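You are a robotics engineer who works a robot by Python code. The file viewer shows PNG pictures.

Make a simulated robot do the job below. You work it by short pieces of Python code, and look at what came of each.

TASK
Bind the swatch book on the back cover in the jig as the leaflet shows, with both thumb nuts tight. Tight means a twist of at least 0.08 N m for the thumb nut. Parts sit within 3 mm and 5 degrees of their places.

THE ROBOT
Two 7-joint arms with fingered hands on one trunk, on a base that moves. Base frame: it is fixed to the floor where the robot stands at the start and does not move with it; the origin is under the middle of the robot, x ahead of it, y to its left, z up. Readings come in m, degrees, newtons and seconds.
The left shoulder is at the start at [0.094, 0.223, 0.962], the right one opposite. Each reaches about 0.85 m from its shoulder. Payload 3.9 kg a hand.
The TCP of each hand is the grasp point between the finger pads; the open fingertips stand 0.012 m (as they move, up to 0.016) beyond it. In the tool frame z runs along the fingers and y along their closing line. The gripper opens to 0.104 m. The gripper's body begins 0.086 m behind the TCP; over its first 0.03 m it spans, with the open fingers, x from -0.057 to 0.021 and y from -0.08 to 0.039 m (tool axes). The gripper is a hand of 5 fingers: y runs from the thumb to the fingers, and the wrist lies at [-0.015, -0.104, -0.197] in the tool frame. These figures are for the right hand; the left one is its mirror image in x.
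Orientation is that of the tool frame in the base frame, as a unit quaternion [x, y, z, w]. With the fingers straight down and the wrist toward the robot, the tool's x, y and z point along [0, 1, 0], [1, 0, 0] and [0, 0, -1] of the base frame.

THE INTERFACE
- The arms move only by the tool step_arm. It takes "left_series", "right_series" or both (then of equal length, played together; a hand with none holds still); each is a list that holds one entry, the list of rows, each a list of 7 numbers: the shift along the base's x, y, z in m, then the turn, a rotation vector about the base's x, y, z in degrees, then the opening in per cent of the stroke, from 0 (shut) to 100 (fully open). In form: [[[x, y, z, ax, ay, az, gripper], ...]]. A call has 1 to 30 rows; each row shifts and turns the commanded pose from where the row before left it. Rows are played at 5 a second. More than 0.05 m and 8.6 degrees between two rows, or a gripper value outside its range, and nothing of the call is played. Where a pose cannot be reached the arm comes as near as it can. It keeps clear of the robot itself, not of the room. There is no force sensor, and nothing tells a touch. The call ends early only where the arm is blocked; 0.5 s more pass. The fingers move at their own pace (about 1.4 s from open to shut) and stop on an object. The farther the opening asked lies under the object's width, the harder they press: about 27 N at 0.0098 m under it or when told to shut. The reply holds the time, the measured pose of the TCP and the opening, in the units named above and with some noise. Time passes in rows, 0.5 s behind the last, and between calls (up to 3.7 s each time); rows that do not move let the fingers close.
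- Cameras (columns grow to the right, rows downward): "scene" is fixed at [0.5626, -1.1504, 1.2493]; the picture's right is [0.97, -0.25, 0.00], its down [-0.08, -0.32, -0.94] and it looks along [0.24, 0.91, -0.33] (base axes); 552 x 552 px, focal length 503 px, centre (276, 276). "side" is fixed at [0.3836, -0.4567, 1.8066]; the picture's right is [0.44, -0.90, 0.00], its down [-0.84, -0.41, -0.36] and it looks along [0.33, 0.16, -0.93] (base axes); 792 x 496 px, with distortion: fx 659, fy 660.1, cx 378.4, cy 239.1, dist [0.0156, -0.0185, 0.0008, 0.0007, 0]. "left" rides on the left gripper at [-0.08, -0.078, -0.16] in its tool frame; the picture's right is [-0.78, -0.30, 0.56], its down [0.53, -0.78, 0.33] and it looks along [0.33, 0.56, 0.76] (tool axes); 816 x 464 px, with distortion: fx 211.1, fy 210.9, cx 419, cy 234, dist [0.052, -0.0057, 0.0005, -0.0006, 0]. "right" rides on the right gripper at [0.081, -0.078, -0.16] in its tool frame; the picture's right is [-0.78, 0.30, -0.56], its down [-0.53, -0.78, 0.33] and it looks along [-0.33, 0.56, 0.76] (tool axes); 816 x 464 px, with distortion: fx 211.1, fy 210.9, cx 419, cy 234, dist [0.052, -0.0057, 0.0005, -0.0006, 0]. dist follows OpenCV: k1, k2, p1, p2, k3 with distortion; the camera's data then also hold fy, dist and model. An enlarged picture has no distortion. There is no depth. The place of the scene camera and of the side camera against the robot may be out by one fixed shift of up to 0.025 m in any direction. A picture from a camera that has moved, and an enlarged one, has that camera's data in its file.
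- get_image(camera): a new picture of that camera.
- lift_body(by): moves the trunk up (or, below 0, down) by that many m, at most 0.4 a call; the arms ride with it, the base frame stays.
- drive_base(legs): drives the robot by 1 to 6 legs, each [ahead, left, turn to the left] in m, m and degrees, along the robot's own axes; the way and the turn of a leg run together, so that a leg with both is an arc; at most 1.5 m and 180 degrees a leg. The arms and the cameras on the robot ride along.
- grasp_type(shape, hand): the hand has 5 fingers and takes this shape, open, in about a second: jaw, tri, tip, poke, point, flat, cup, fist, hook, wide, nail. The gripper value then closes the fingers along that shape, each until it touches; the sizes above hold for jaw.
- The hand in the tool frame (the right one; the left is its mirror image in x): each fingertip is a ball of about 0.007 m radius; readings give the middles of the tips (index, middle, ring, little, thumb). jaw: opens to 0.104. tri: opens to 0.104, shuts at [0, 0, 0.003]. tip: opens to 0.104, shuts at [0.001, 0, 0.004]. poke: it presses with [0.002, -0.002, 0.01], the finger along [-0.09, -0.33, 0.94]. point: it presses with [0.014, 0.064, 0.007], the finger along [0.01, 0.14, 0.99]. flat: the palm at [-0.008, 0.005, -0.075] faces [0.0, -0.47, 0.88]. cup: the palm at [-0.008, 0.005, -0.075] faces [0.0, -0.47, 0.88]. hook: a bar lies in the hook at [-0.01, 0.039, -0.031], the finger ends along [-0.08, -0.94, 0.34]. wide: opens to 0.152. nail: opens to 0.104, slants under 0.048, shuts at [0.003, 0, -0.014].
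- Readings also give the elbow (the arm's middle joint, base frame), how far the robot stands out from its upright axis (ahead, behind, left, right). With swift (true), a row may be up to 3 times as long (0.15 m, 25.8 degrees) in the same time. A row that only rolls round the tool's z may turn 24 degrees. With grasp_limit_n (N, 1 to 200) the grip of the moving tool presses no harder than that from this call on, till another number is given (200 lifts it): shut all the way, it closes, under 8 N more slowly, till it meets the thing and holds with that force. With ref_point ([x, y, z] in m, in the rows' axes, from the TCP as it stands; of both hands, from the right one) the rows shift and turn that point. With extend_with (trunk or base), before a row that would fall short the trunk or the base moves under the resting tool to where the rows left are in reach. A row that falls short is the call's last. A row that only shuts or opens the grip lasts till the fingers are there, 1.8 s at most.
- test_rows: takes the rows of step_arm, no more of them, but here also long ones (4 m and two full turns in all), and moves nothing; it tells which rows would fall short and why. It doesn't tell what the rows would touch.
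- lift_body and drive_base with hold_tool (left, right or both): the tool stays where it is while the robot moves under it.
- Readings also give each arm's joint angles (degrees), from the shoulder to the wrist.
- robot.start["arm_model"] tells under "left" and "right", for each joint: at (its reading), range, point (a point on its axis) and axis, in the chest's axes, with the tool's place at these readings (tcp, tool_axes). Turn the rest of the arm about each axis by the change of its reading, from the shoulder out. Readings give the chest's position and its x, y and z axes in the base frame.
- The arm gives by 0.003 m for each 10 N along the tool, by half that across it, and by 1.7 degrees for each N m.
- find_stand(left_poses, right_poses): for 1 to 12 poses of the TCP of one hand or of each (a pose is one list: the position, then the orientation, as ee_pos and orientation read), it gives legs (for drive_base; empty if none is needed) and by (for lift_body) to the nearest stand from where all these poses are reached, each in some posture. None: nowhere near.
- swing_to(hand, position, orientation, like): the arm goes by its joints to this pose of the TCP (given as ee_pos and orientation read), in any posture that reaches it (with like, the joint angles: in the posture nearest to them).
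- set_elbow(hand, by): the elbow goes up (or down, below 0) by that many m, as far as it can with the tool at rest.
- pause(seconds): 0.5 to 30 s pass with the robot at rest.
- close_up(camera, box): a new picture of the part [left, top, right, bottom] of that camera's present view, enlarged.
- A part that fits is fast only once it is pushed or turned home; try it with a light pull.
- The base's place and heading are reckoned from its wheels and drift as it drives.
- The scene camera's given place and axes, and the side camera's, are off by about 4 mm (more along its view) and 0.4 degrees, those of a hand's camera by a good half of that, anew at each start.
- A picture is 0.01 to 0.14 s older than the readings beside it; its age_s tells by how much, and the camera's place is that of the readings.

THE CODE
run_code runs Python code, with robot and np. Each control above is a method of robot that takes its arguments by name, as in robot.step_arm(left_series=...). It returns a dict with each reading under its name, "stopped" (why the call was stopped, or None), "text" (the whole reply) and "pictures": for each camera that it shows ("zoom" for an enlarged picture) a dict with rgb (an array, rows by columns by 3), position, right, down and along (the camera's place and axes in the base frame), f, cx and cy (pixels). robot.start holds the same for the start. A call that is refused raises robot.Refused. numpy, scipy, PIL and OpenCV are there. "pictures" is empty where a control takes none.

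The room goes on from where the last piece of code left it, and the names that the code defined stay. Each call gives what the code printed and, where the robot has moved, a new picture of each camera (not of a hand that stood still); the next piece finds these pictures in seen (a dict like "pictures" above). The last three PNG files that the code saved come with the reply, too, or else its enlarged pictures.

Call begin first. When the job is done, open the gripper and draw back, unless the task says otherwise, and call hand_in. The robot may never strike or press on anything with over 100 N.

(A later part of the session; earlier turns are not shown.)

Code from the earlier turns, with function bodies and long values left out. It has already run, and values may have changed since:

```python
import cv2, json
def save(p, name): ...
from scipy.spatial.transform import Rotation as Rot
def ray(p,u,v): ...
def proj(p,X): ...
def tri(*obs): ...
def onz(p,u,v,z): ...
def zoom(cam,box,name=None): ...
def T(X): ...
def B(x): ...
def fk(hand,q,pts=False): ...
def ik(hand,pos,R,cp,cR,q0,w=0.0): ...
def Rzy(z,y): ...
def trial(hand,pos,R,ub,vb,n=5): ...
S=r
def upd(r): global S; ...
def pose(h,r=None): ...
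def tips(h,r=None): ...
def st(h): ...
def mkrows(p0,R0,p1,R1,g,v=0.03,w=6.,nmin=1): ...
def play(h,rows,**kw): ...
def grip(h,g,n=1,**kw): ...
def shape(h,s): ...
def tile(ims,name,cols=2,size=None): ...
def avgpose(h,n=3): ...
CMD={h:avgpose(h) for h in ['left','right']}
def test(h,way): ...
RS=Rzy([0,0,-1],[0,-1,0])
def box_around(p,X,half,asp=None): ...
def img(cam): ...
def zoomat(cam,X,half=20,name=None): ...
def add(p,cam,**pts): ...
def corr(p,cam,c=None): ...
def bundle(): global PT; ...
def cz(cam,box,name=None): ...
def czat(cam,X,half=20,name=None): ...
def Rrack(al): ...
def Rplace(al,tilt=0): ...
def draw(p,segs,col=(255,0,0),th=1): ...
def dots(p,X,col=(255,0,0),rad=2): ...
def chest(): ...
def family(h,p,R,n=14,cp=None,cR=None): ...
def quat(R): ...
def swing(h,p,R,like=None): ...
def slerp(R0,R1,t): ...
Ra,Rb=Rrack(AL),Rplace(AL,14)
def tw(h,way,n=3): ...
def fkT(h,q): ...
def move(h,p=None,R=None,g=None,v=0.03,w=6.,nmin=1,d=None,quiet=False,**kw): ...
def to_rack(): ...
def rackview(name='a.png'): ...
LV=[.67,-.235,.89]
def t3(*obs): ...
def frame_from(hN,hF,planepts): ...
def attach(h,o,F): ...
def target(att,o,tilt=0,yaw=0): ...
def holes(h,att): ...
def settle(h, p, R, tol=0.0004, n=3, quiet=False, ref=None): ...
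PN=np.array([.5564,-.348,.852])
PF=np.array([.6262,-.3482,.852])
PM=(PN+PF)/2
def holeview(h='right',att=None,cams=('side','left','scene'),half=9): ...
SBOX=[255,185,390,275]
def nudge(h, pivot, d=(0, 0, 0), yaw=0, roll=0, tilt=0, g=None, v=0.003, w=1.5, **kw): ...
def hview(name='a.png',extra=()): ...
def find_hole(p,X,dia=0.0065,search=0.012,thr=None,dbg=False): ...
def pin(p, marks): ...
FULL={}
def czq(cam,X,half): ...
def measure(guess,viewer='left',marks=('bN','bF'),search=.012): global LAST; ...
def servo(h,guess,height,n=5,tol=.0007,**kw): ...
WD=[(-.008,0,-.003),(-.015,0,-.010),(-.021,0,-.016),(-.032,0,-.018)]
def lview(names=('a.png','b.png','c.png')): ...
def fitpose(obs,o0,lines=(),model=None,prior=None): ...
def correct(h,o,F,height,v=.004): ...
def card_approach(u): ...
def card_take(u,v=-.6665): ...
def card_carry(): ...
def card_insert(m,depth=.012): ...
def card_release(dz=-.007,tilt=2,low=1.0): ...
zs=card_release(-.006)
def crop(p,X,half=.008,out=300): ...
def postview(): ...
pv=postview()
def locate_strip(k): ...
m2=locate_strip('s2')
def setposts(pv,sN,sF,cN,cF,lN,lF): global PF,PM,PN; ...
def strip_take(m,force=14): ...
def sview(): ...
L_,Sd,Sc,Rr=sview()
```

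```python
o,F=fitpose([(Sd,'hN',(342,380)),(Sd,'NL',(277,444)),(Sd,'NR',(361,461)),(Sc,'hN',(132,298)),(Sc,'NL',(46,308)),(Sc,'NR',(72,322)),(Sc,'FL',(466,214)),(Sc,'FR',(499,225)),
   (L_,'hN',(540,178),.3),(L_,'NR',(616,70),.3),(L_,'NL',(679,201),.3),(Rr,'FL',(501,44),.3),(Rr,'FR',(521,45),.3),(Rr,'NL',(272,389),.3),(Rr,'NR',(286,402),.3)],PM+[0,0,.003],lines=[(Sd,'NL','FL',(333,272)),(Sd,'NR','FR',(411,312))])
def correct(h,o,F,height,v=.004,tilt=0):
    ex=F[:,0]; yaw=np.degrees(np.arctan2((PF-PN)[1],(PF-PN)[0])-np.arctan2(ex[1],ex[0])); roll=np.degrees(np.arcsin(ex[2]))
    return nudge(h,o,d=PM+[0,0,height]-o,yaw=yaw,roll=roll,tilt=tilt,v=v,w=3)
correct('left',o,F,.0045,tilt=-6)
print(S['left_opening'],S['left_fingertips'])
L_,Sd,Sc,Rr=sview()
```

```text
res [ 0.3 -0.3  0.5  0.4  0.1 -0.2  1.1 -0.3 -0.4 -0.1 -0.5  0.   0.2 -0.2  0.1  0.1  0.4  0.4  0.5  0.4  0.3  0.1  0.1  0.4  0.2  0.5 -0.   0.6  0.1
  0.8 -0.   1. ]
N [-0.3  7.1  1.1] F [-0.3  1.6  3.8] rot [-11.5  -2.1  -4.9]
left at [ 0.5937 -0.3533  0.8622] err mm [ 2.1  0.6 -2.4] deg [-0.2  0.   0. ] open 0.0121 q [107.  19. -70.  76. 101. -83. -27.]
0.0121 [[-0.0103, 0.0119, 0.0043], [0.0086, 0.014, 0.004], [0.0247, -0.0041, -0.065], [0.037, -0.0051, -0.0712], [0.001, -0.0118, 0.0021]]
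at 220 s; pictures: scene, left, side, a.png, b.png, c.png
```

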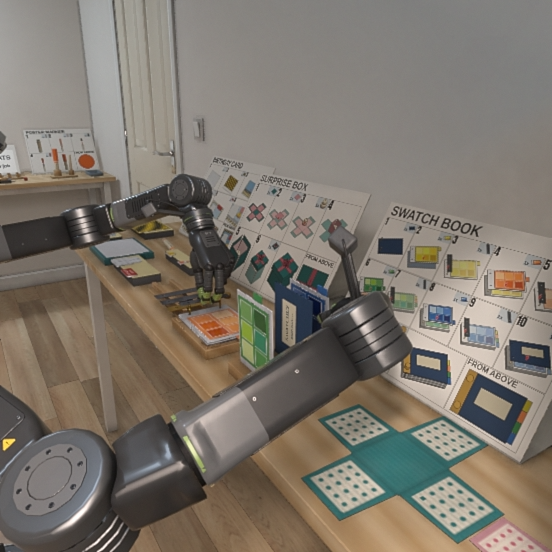

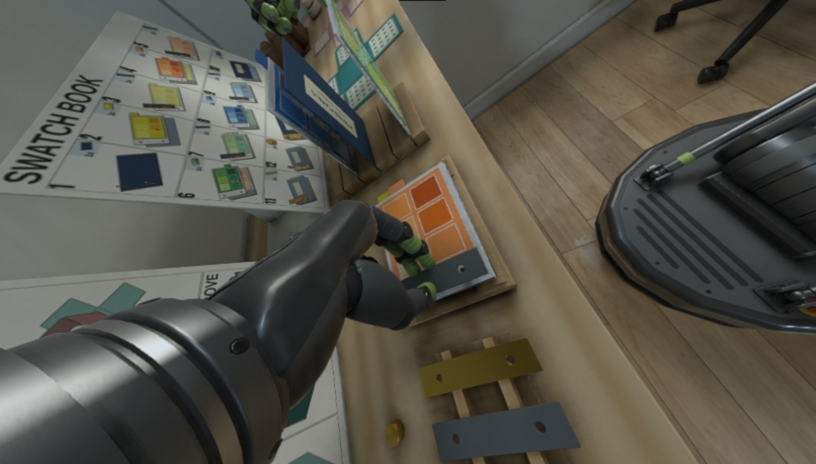

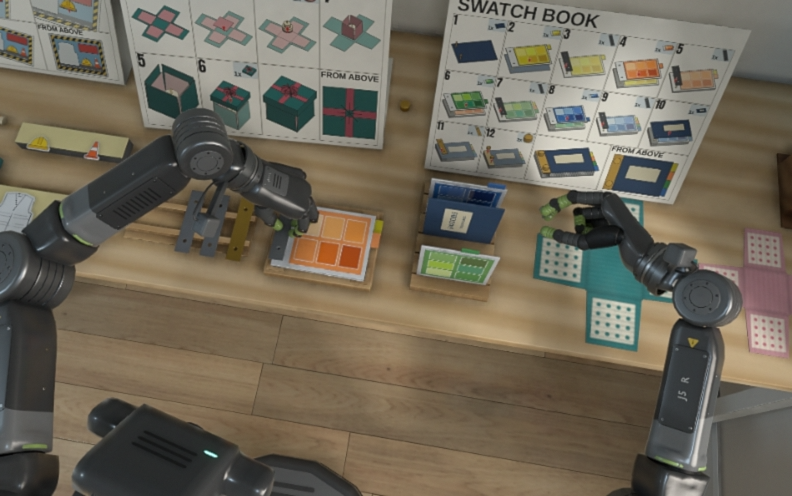

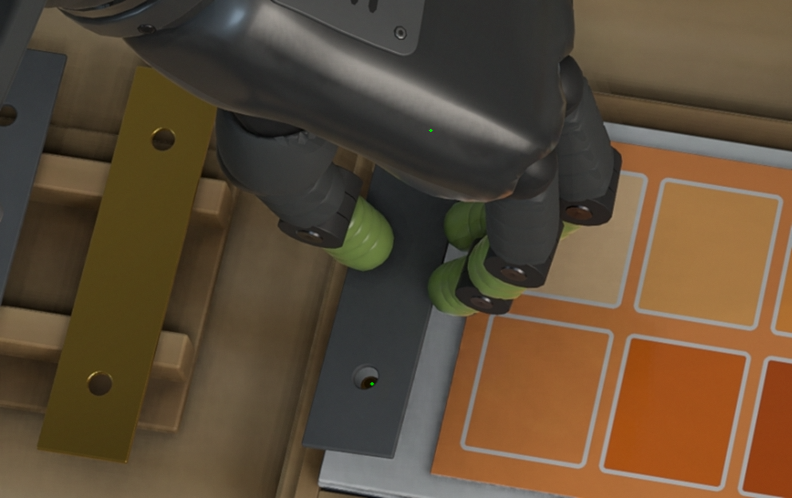

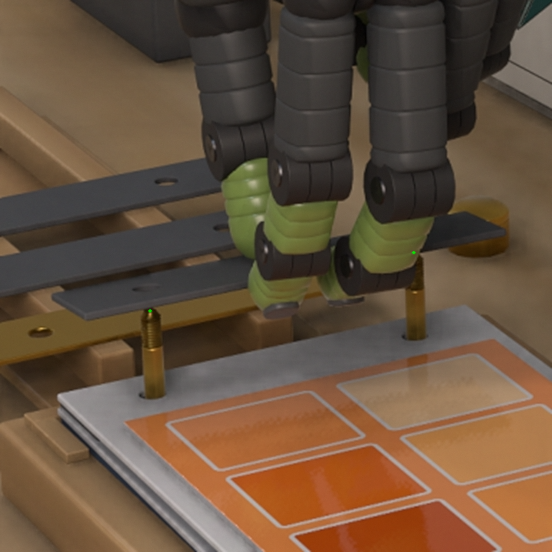

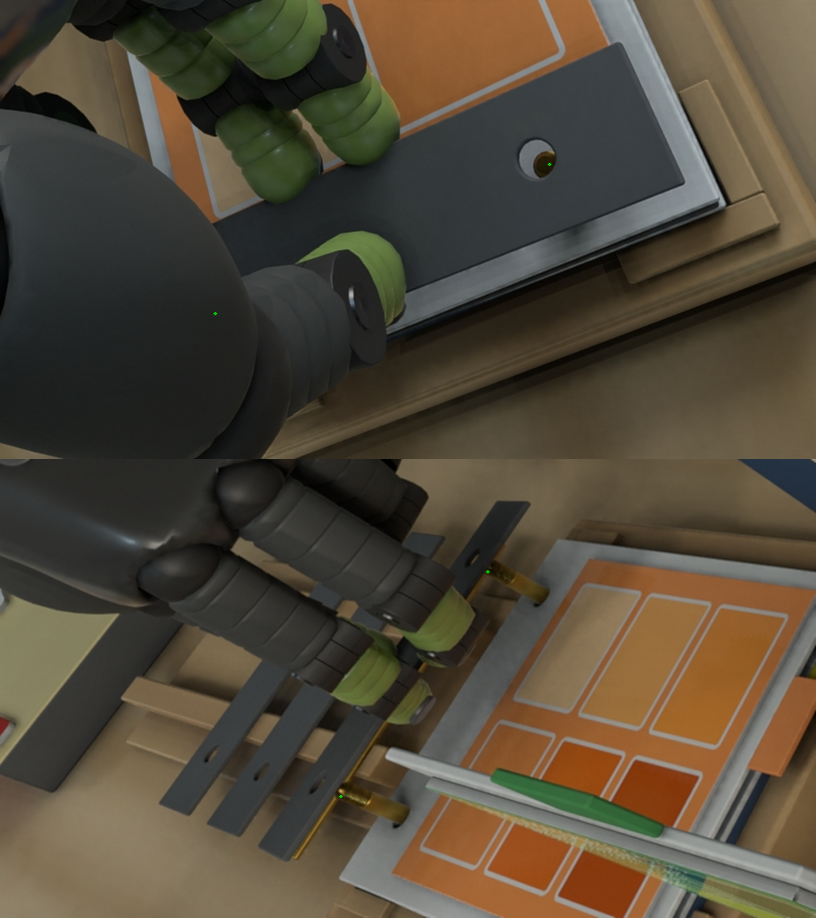

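```python
ro=np.array([-4,4.5])
o,F=fitpose([(Sd,'hN',(366,377)),(Sd,'NL',(304,445)),(Sd,'NR',(395,458)),(Sc,'hN',(146,287)),(Sc,'NL',(53,297)),(Sc,'NR',(85,315)),(Sc,'FL',(470,212)),(Sc,'FR',(505,230)),
   (L_,'hN',(537,159),.3),(L_,'NR',(618,43),.3),(L_,'NL',(684,182),.3),(Rr,'FL',ro+(499,43),.5),(Rr,'FR',ro+(529,43),.5),(Rr,'NL',ro+(259,388),.5),(Rr,'NR',ro+(287,400),.5),(Rr,'hF',ro+(472,100),.7),(Rr,'hN',ro+(318,323),.7)],PM+[0,0,.003],lines=[(Sd,'NL','FL',(373,170)),(Sd,'NR','FR',(448,205))])
correct('left',o,F,.002)
move('left',d=[0,0,-.008],v=.002)
print(S['left_opening'],S['left_fingertips'])
L_,Sd,Sc,Rr=sview()
```

```text
res [ 0.1 -0.2  0.2  0.  -0.7 -0.6  0.1  0.1 -0.6 -0.9  0.  -0.4 -1.3 -0.5 -0.  -0.6  0.2  0.1  0.2  0.1  0.1 -0.2  0.5  0.1  0.5  0.   0.6  0.5  0.3
  0.4  1.3  0.1  1.3  0.6  0.1 -0.9]
N [-0.3  0.4  5.9] F [-0. -0.  5.] rot [-6.9  0.5 -0.5]
left at [ 0.5902 -0.3541  0.8581] err mm [-1.6  0.  -3. ] deg [-0.3 -0.1  0.2] open 0.0121 q [107.  20. -70.  77. 101. -82. -26.]
left at [ 0.5916 -0.3549  0.8543] err mm [-0.2 -0.7  1.2] deg [-0.1 -0.1  0.2] open 0.0114 q [106.  20. -70.  77. 100. -82. -26.]
0.0114 [[-0.0103, 0.0119, 0.0043], [0.0094, 0.0114, 0.0025], [0.0247, -0.0041, -0.065], [0.037, -0.0051, -0.0712], [-0.0004, -0.008, 0.0006]]
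at 222 s; pictures: scene, left, side, a.png, b.png, c.png
```

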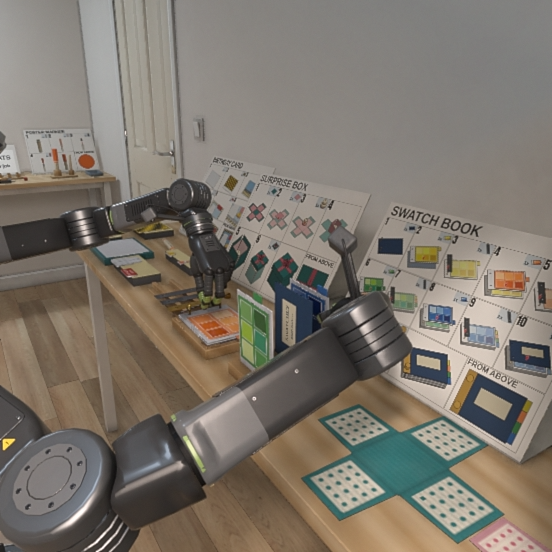

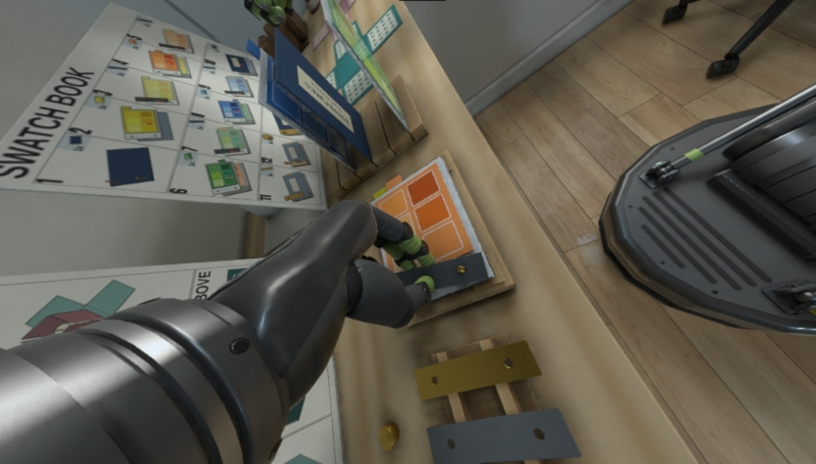

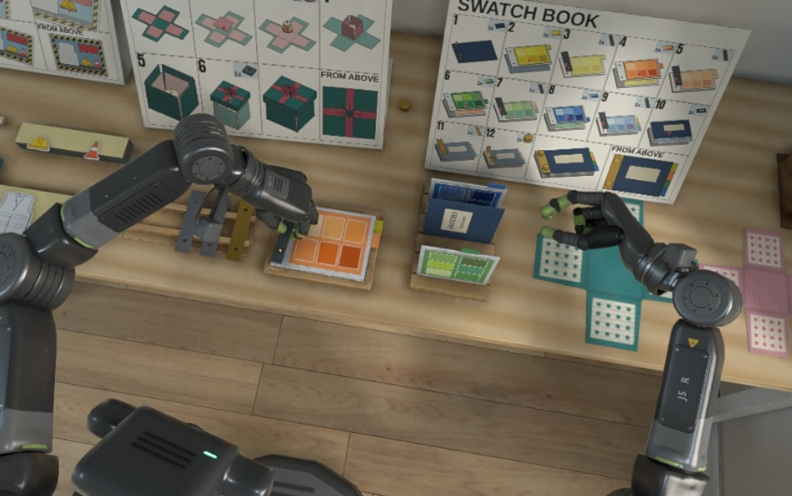

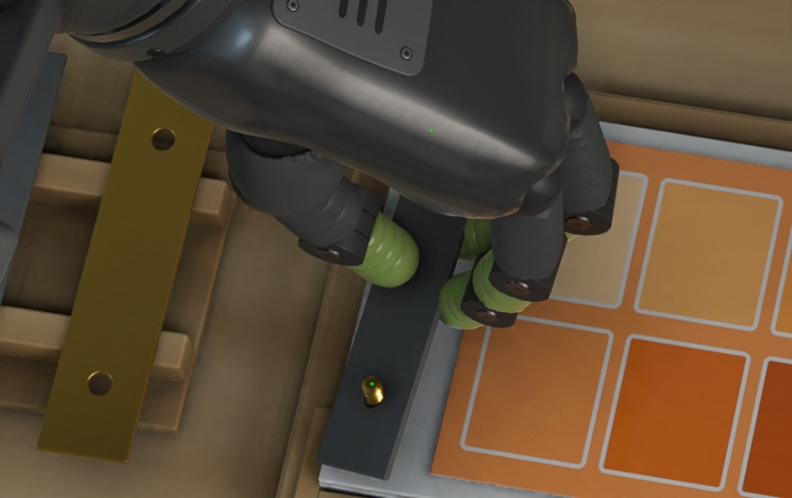

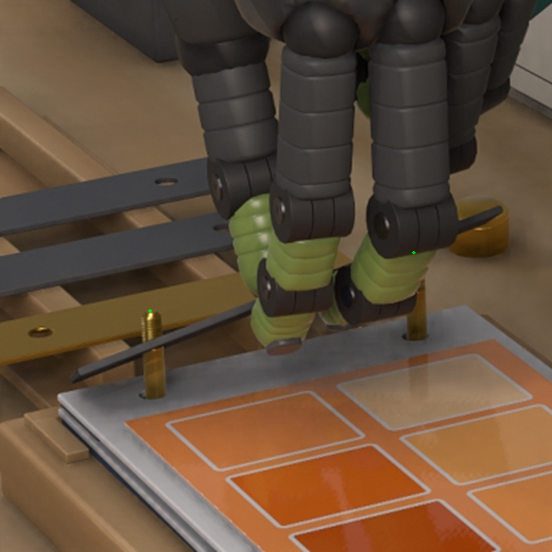

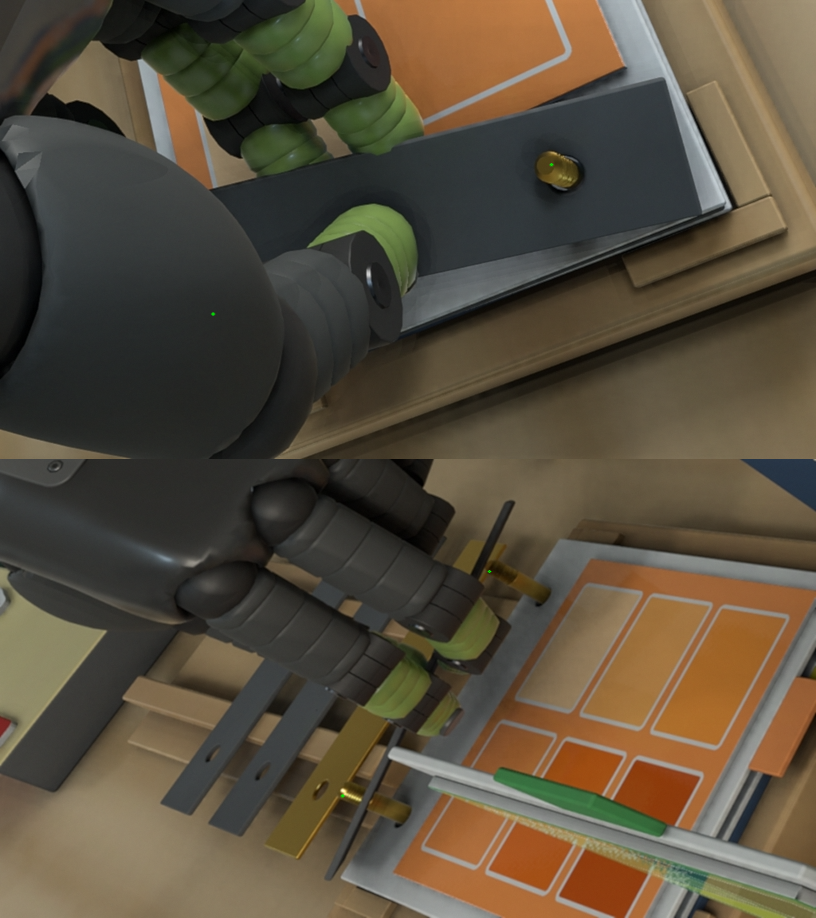

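```python
o,F=fitpose([(Sd,'hN',(373,395)),(Sd,'NL',(320,460)),(Sd,'NR',(386,477)),(Sc,'NR',(79,374)),(Sc,'FR',(501,207)),
   (L_,'hN',(565,174),.4),(L_,'NR',(665,78),.4),(L_,'NL',(701,215),.4),(Rr,'FR',ro+(510,42),.5),(Rr,'NR',ro+(329,418),.5)],PM+[0,0,-.003],lines=[(Sd,'NL','FL',(398,200)),(Sd,'NR','FR',(466,222)),(L_,'NR','FR',(215,190)),(L_,'NL','FL',(420,278))])
print(F)
```

```text
res [ 0.4 -0.2 -0.8  0.1 -0.   0.4  0.1 -0.4  0.5 -0.7  0.2  0.   0.2  0.2  0.3 -0.1  0.5  0.1  0.9  0.7 -0.1  0.1  0.4 -0.3]
N [ 0.3  0.5 -8.7] F [-1.9 -8.3  7.3] rot [-25.3 -11.6 -10.4]
[[ 0.9638  0.2167 -0.1551]
 [-0.1289  0.8886  0.4401]
 [ 0.2332 -0.4042  0.8844]]
at 222 s; pictures: none, as the robot has not moved
```

```python
def pivot_rot(h,piv,Q,d=(0,0,0),v=.003,w=2):
    p0,R0=CMD[h]; return move(h,np.array(piv)+Q@(p0-piv)+np.array(d),Q@R0,v=v,w=w)
piv=o-.035*F[:,0]
Q=Rot.from_euler('z',7.0,degrees=True).as_matrix()@Rot.from_rotvec(F[:,0]*np.radians(13)).as_matrix()
pivot_rot('left',piv,Q)
print(S['left_opening'],S['left_fingertips'])
L_,Sd,Sc,Rr=sview()
```

```text
left at [ 0.5932 -0.3503  0.8506] err mm [ 0.9  0.  -2.1] deg [ 0.   0.  -0.1] open 0.0099 q [113.  16. -78.  76.  95. -86. -14.]
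0.0099 [[-0.0088, 0.0091, 0.0035], [0.0093, 0.0101, 0.002], [0.0247, -0.0041, -0.065], [0.037, -0.0051, -0.0712], [0.0006, -0.0054, -0.0004]]
at 224 s; pictures: scene, left, side, a.png, b.png, c.png
```

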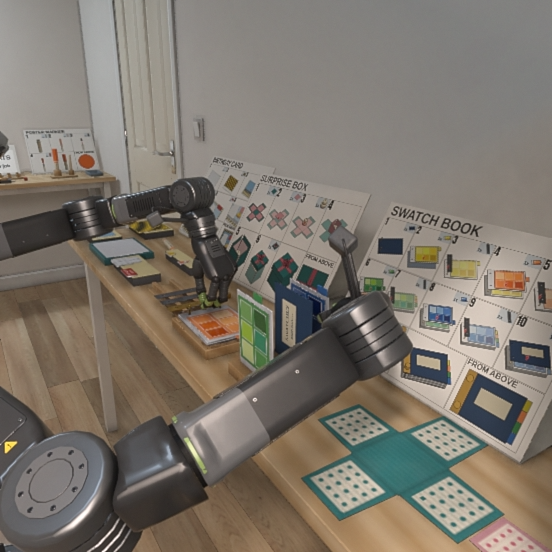

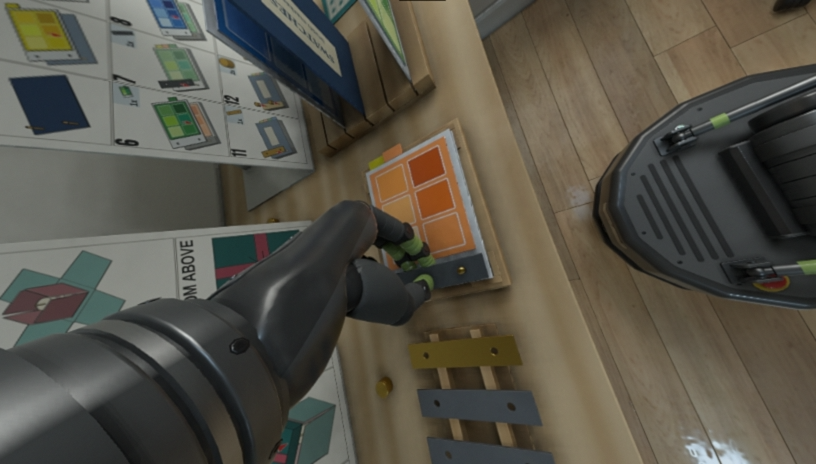

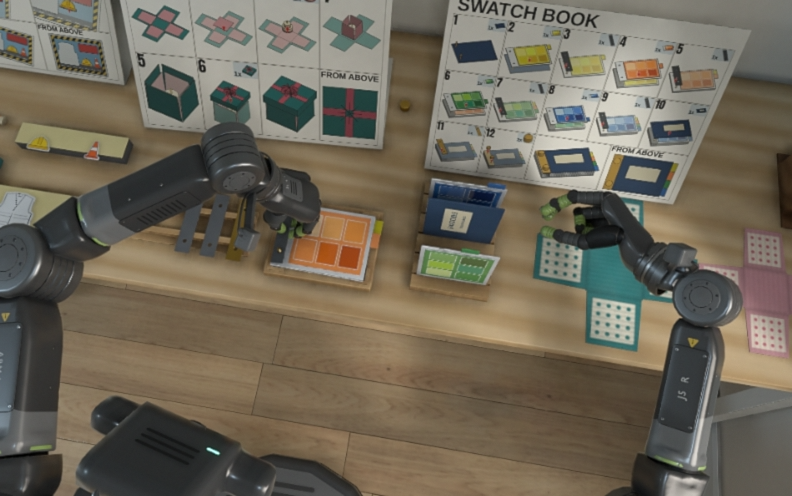

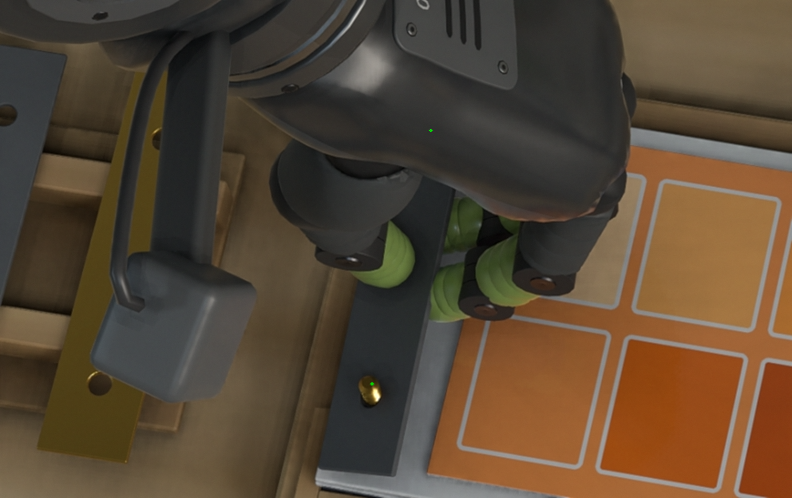

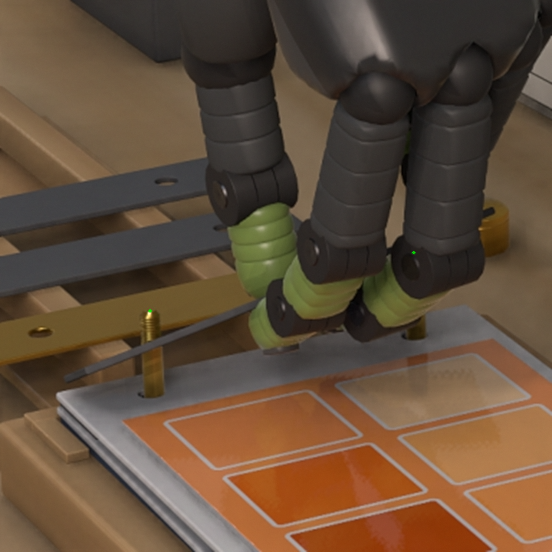

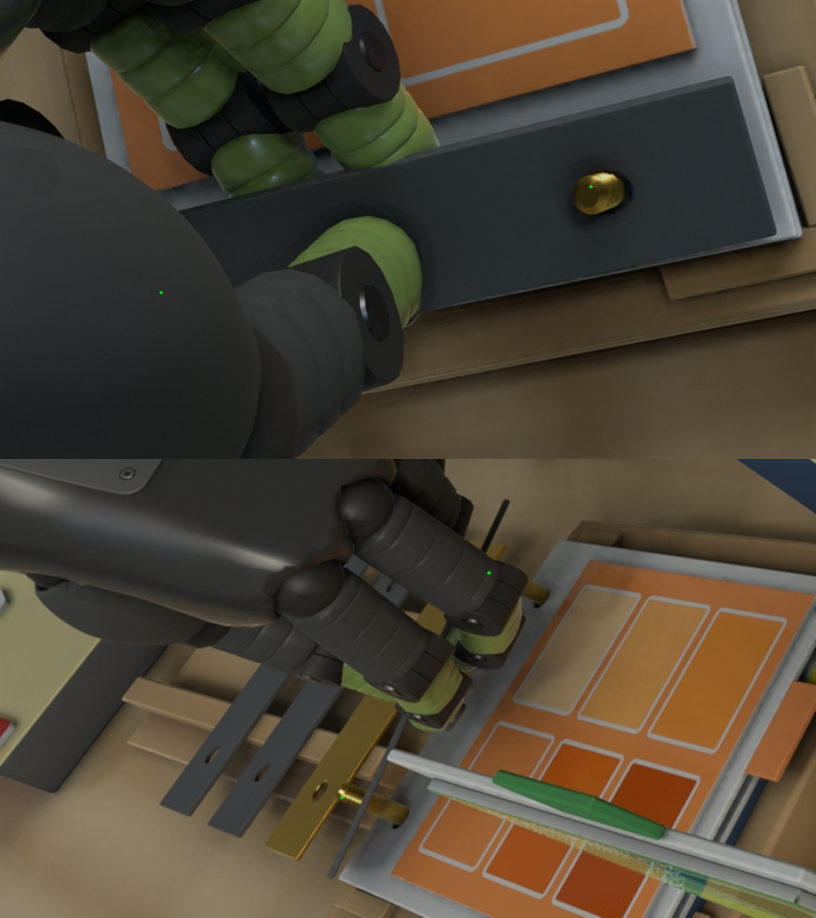

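```python
o,F=fitpose([(Sd,'hN',(370,396)),(Sd,'NL',(322,470)),(Sd,'NR',(393,474)),(Sc,'NR',(70,376)),(Sc,'FR',(493,208)),
   (L_,'hN',(603,194),.4),(L_,'NR',(733,78),.4),(L_,'NL',(775,233),.4),(Rr,'FR',ro+(504,42),.5),(Rr,'NR',ro+(330,418),.5)],PM+[0,0,-.003],lines=[(Sd,'NL','FL',(358,290)),(Sd,'NR','FR',(449,190)),(L_,'NR','FR',(182,214)),(L_,'NL','FL',(425,310))])
print(F); print(tips('left')[[0,1,4]]-PM)
```

```text
res [ 0.4  0.  -0.4 -0.1 -0.3  0.7  3.3 -0.8 -0.  -0.4  0.6 -0.2  0.2  0.2  0.3 -0.3  1.2  0.1  1.   0.7  0.2 -0.2  0.7 -0.5]
N [-0.1  1.4 -9.6] F [-1.   0.5  3.2] rot [-26.3 -10.4  -3.4]
[[ 0.9822  0.0979 -0.1602]
 [-0.0164  0.8948  0.4461]
 [ 0.187  -0.4355  0.8805]]
[[-0.0048 -0.0112 -0.0069]
 [ 0.013  -0.0079 -0.0054]
 [ 0.0009  0.0033  0.0015]]
at 224 s; pictures: none, as the robot has not moved
```

```python
piv=o-.035*F[:,0]
nudge('left',piv,d=(.0003,-.0007,0),roll=4,w=1.5)
print(S['left_opening'],S['left_fingertips'])
L_,Sd,Sc,Rr=sview()
```

```text
left at [ 0.5919 -0.351   0.8497] err mm [-1.4  0.1 -0.5] deg [ 0.1 -0.   0.1] open 0.0094 q [112.  14. -77.  72.  98. -89. -16.]
0.0094 [[-0.0088, 0.0091, 0.0035], [0.0093, 0.0087, 0.0019], [0.0247, -0.0041, -0.065], [0.037, -0.0051, -0.0712], [-0.0002, -0.0066, 0.0005]]
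at 226 s; pictures: scene, left, side, a.png, b.png, c.png
```

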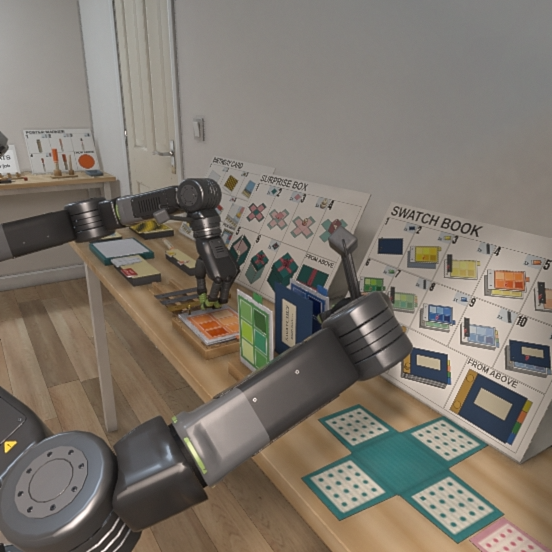

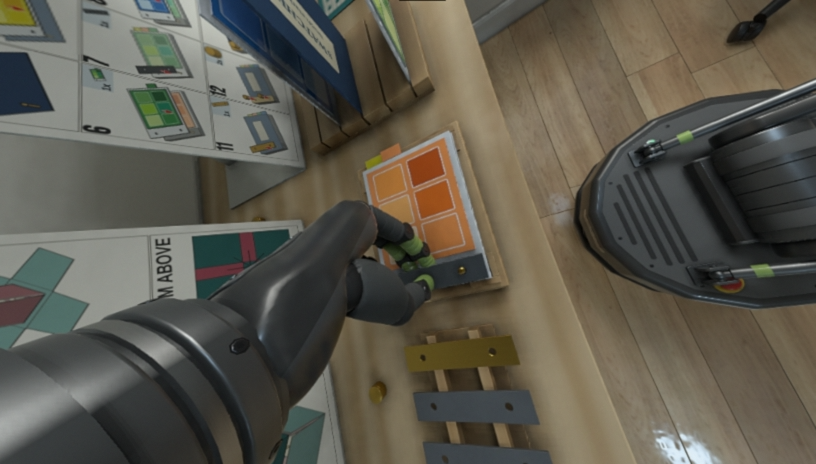

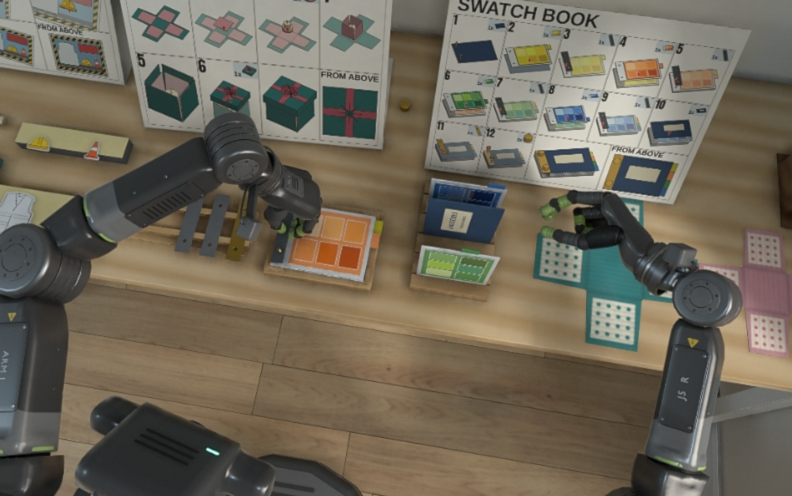

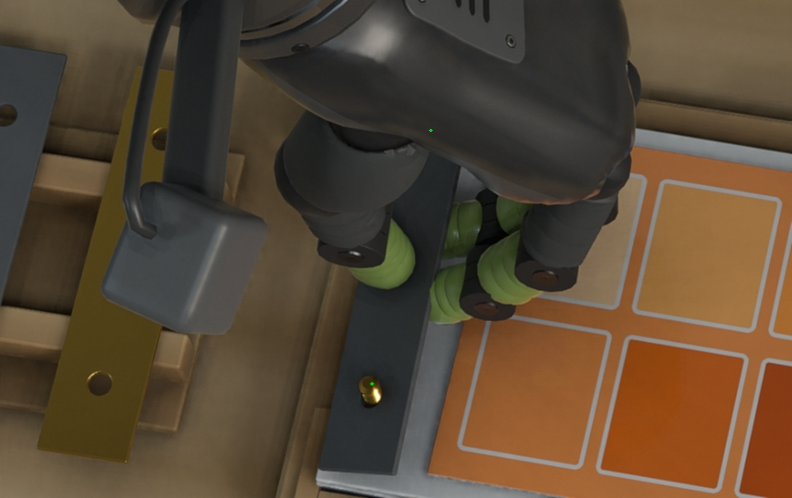

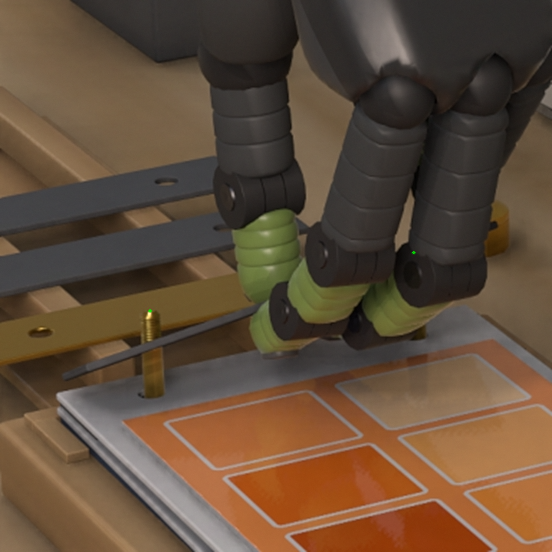

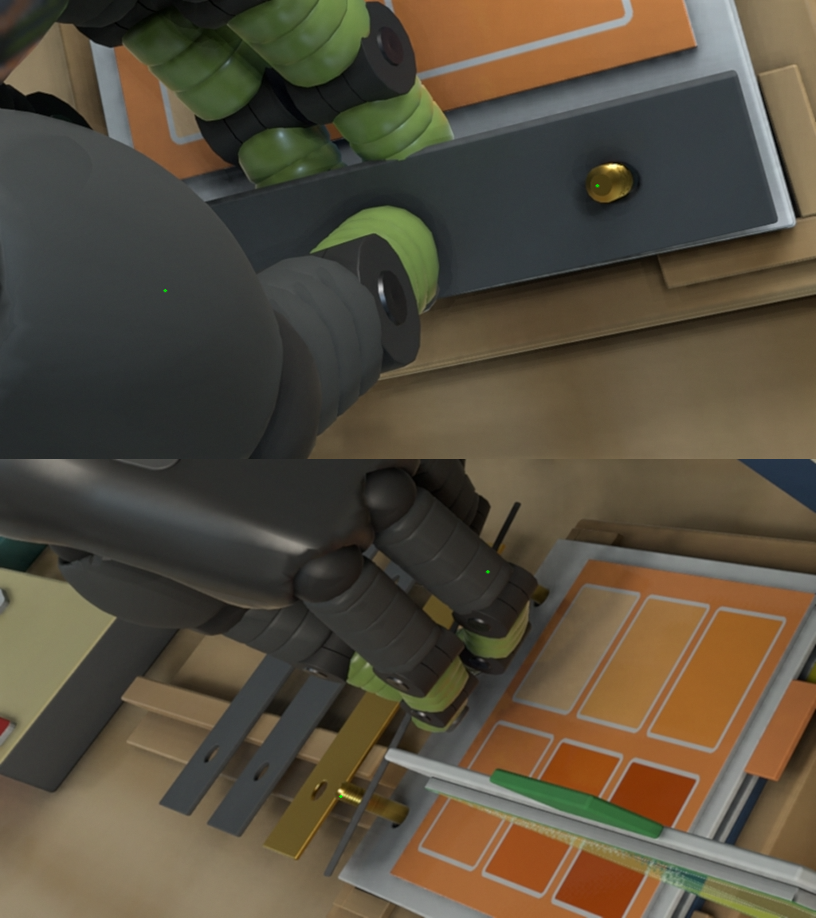

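```python
nudge('left',piv,roll=2,w=1.5)
z=czat('right',[PN,PF,PN-[0,0,.02]],12)
grip('left',14,1)
z2=czat('right',[PN,PF,PN-[0,0,.02]],12)
move('left',d=[0,0,.002],g=28,nmin=2)
z3=czat('right',[PN,PF,PN-[0,0,.02]],12)
tile([z,z2,z3],'a.png',cols=2)
L_,Sd,Sc=[czat(c,[PN+[-.022,.015,0],PF+[.022,-.015,0.01],PN-[0,0,.02]],6) for c in ('left','side','scene')]
save(Sc,'b.png'); save(Sd,'c.png')
```

```text
left at [ 0.5938 -0.3514  0.8473] err mm [ 0.2 -0.3 -1.6] deg [-0.1 -0.1  0.1] open 0.0075 q [112.  13. -77.  69.  99. -90. -17.]
left at [ 0.5935 -0.3522  0.8512] err mm [-0.2 -1.1  0.3] deg [-0.1 -0.2  0.1] open 0.0279 q [112.  13. -77.  69.  99. -90. -16.]
at 228 s; pictures: scene, left, side, a.png, b.png, c.png
```

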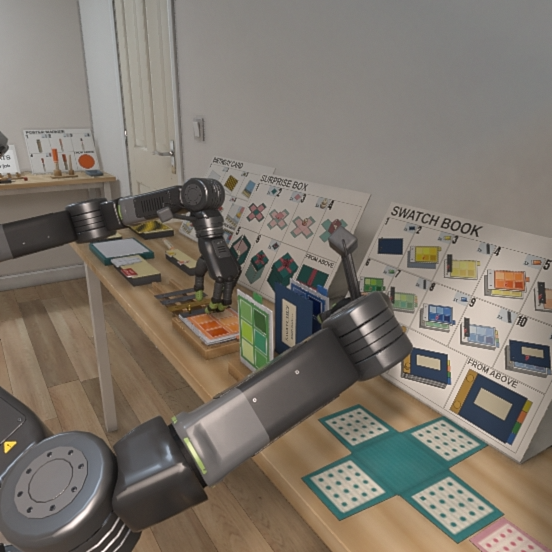

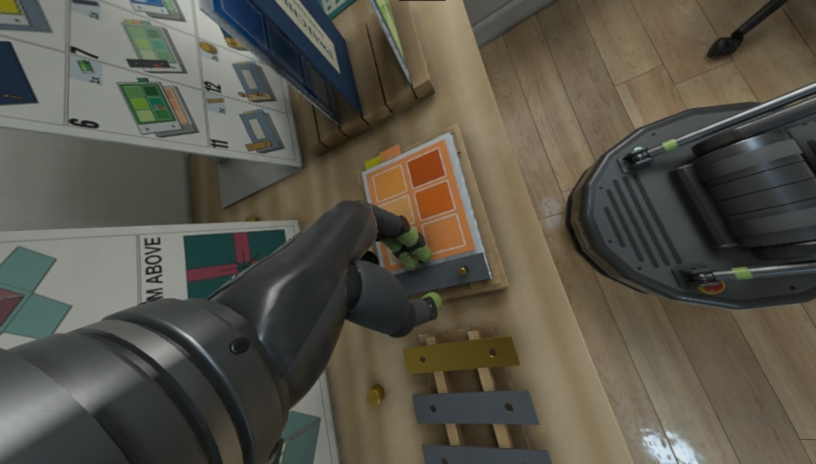

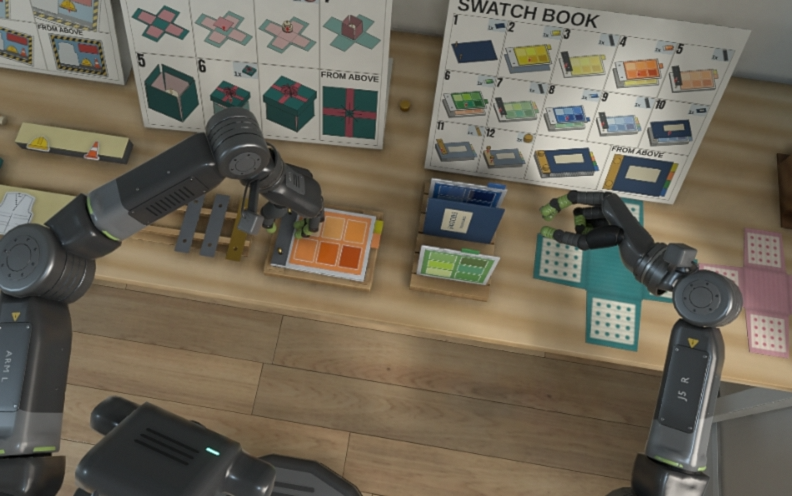

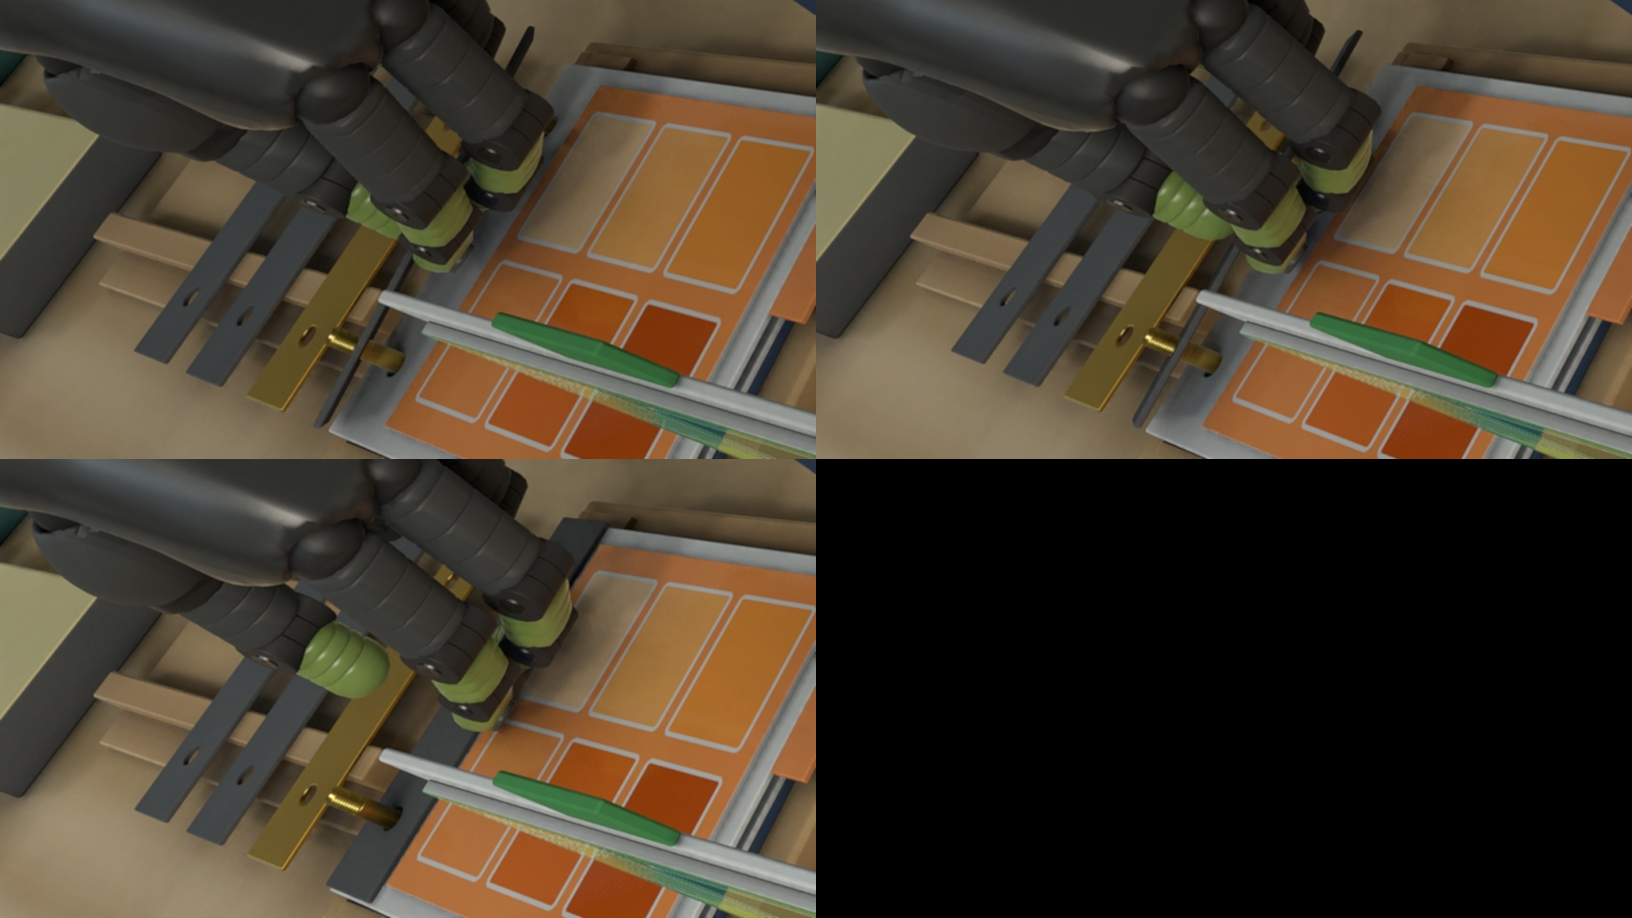

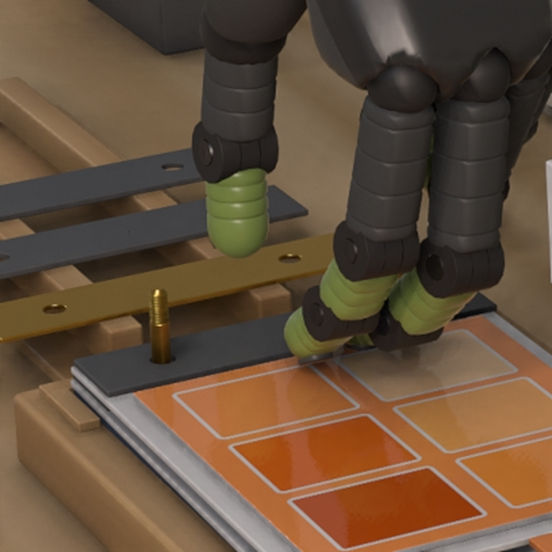

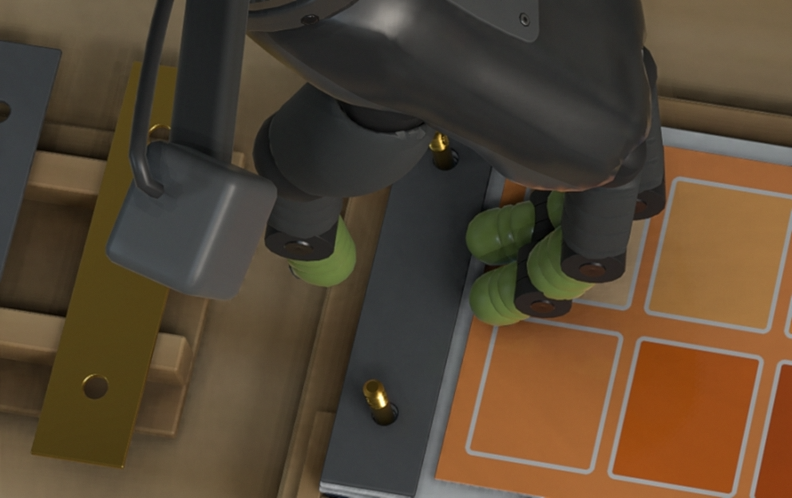

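```python
move('left',d=[0,0,.04],v=.01,quiet=True)
move('left',LV,RS,quiet=True)
pv=postview()
L_,Sd,Sc=[czat(c,[PN+[-.022,.015,-.02],PF+[.022,-.015,0],PF+[.022,.015,0],PN-[0.022,0.015,.02]],4) for c in ('left','side','scene')]
save(Sd,'b.png');save(Sc,'c.png')
```

```text
at 231 s; pictures: scene, left, side, a.png, b.png, c.png
```

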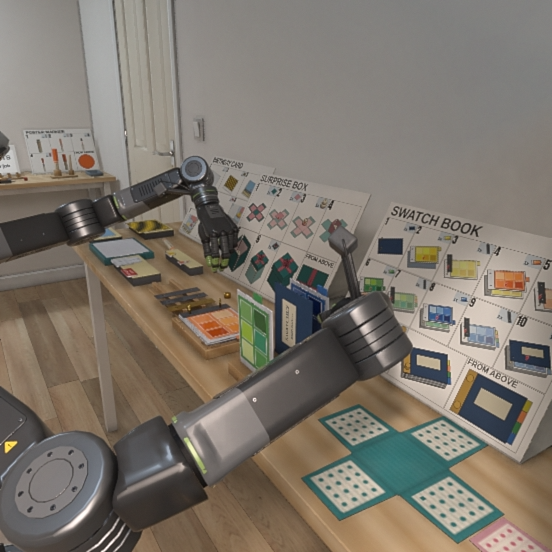

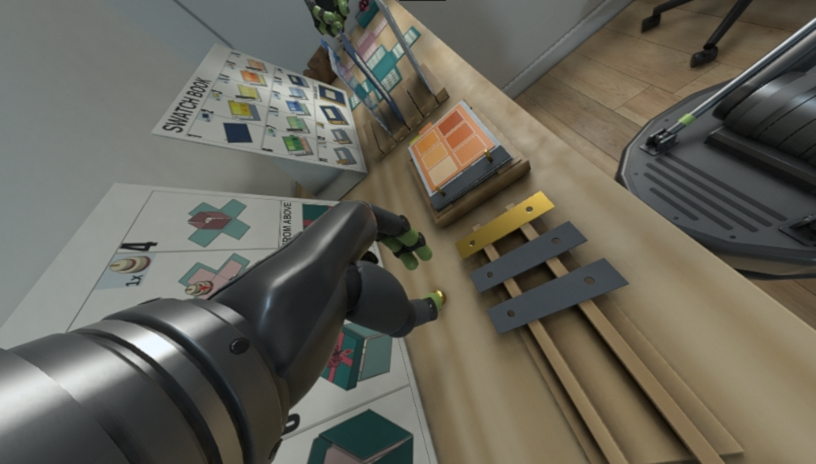

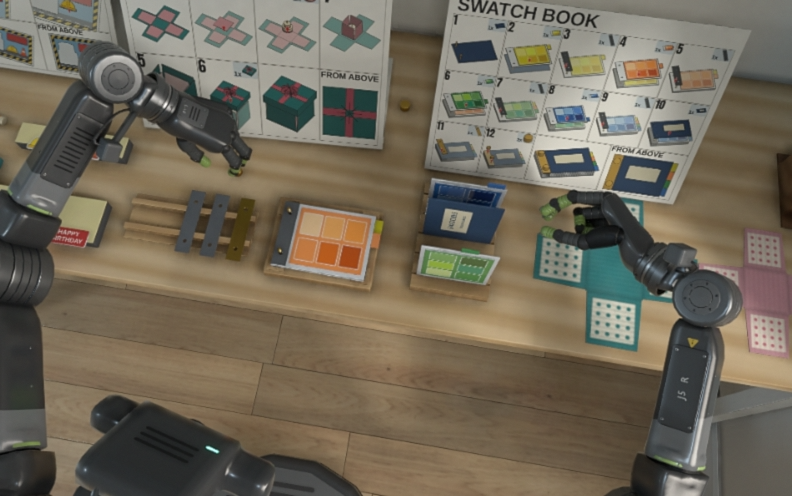

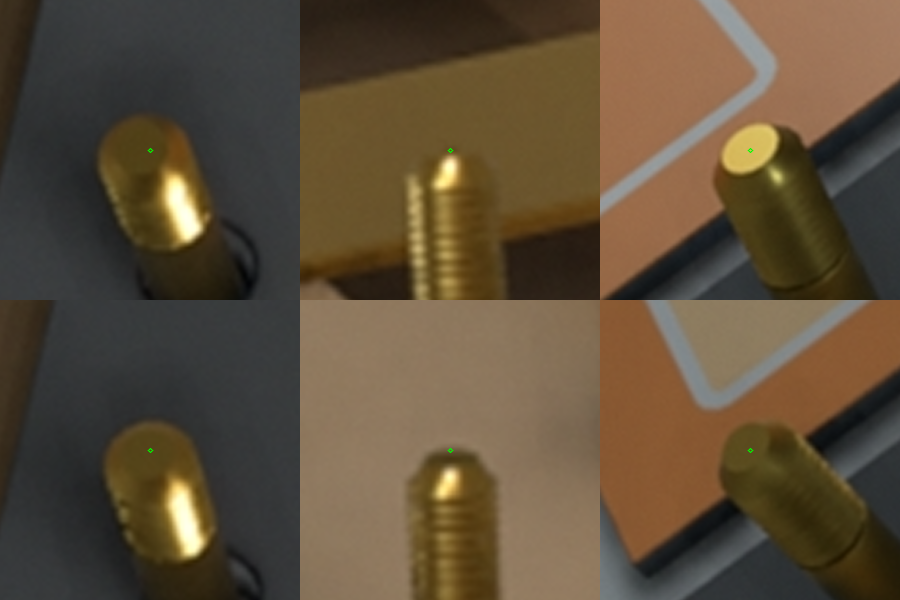

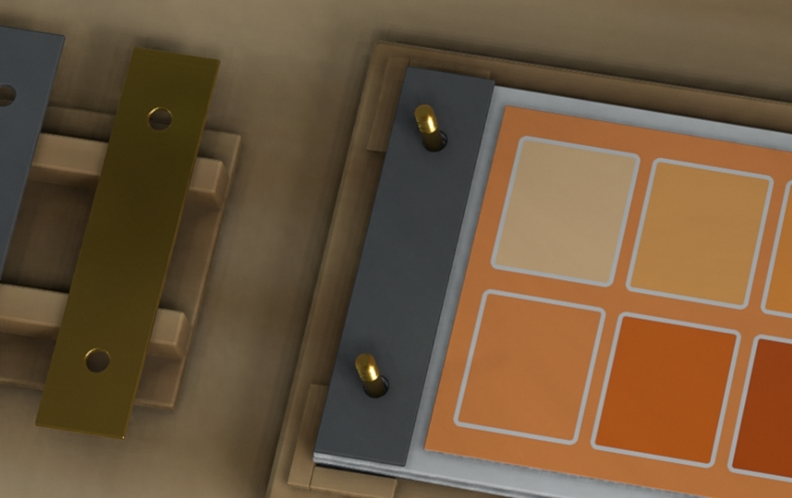

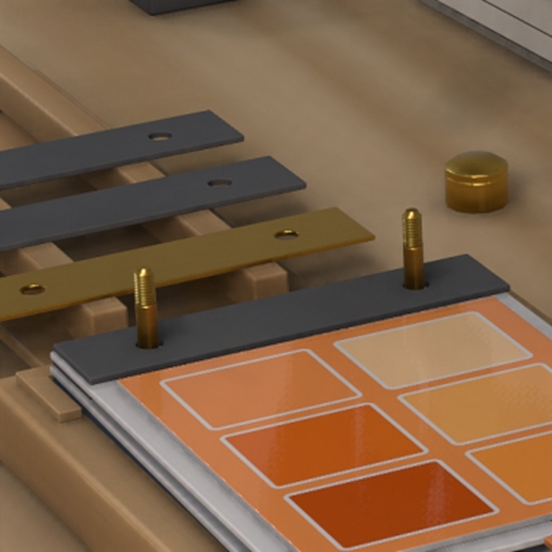

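```python
setposts(pv,(141,149),(147,155),(151,157),(152,155),(150,149),(146,147))
C4={k:t3((Sd,*a),(Sc,*b))[0] for k,a,b in [('NL',(314,452),(53,345)),('NR',(406,462),(90,378)),('FL',(408,69),(468,254)),('FR',(495,80),(510,286))]}
for k in C4: print(k,np.round((C4[k]-PM)*1000,1))
print('holes',np.round((T(onz(Sd,375,384,.831))-PM)*1000,1),np.round((T(onz(Sd,433,138,.831))-PM)*1000,1))
z1,z2=card_approach(.557)
```

```text
(array([ 0.5567, -0.3483,  0.8508]), [0.0003, 0.0003, 0.0003]) (array([ 0.6263, -0.3489,  0.8512]), [0.0003, 0.0002, 0.0003])
NL [-54.2  12.1 -20.1]
NR [-53.9 -11.6 -19.5]
FL [ 54.7  10.8 -20.1]
FR [ 54.8 -12.5 -20.3]
holes [-34.    0.7 -20. ] [ 35.8   0.2 -20. ]
right at [ 0.5582 -0.6955  0.9334] err mm [ 1.2 -0.5 -1.6] deg [-0.3  0.3 -0.1] open 0.0117 q [  73.   86.  -46.   96.  -39.   51. -162.]
at 234 s; pictures: scene, right, side, a.png
```

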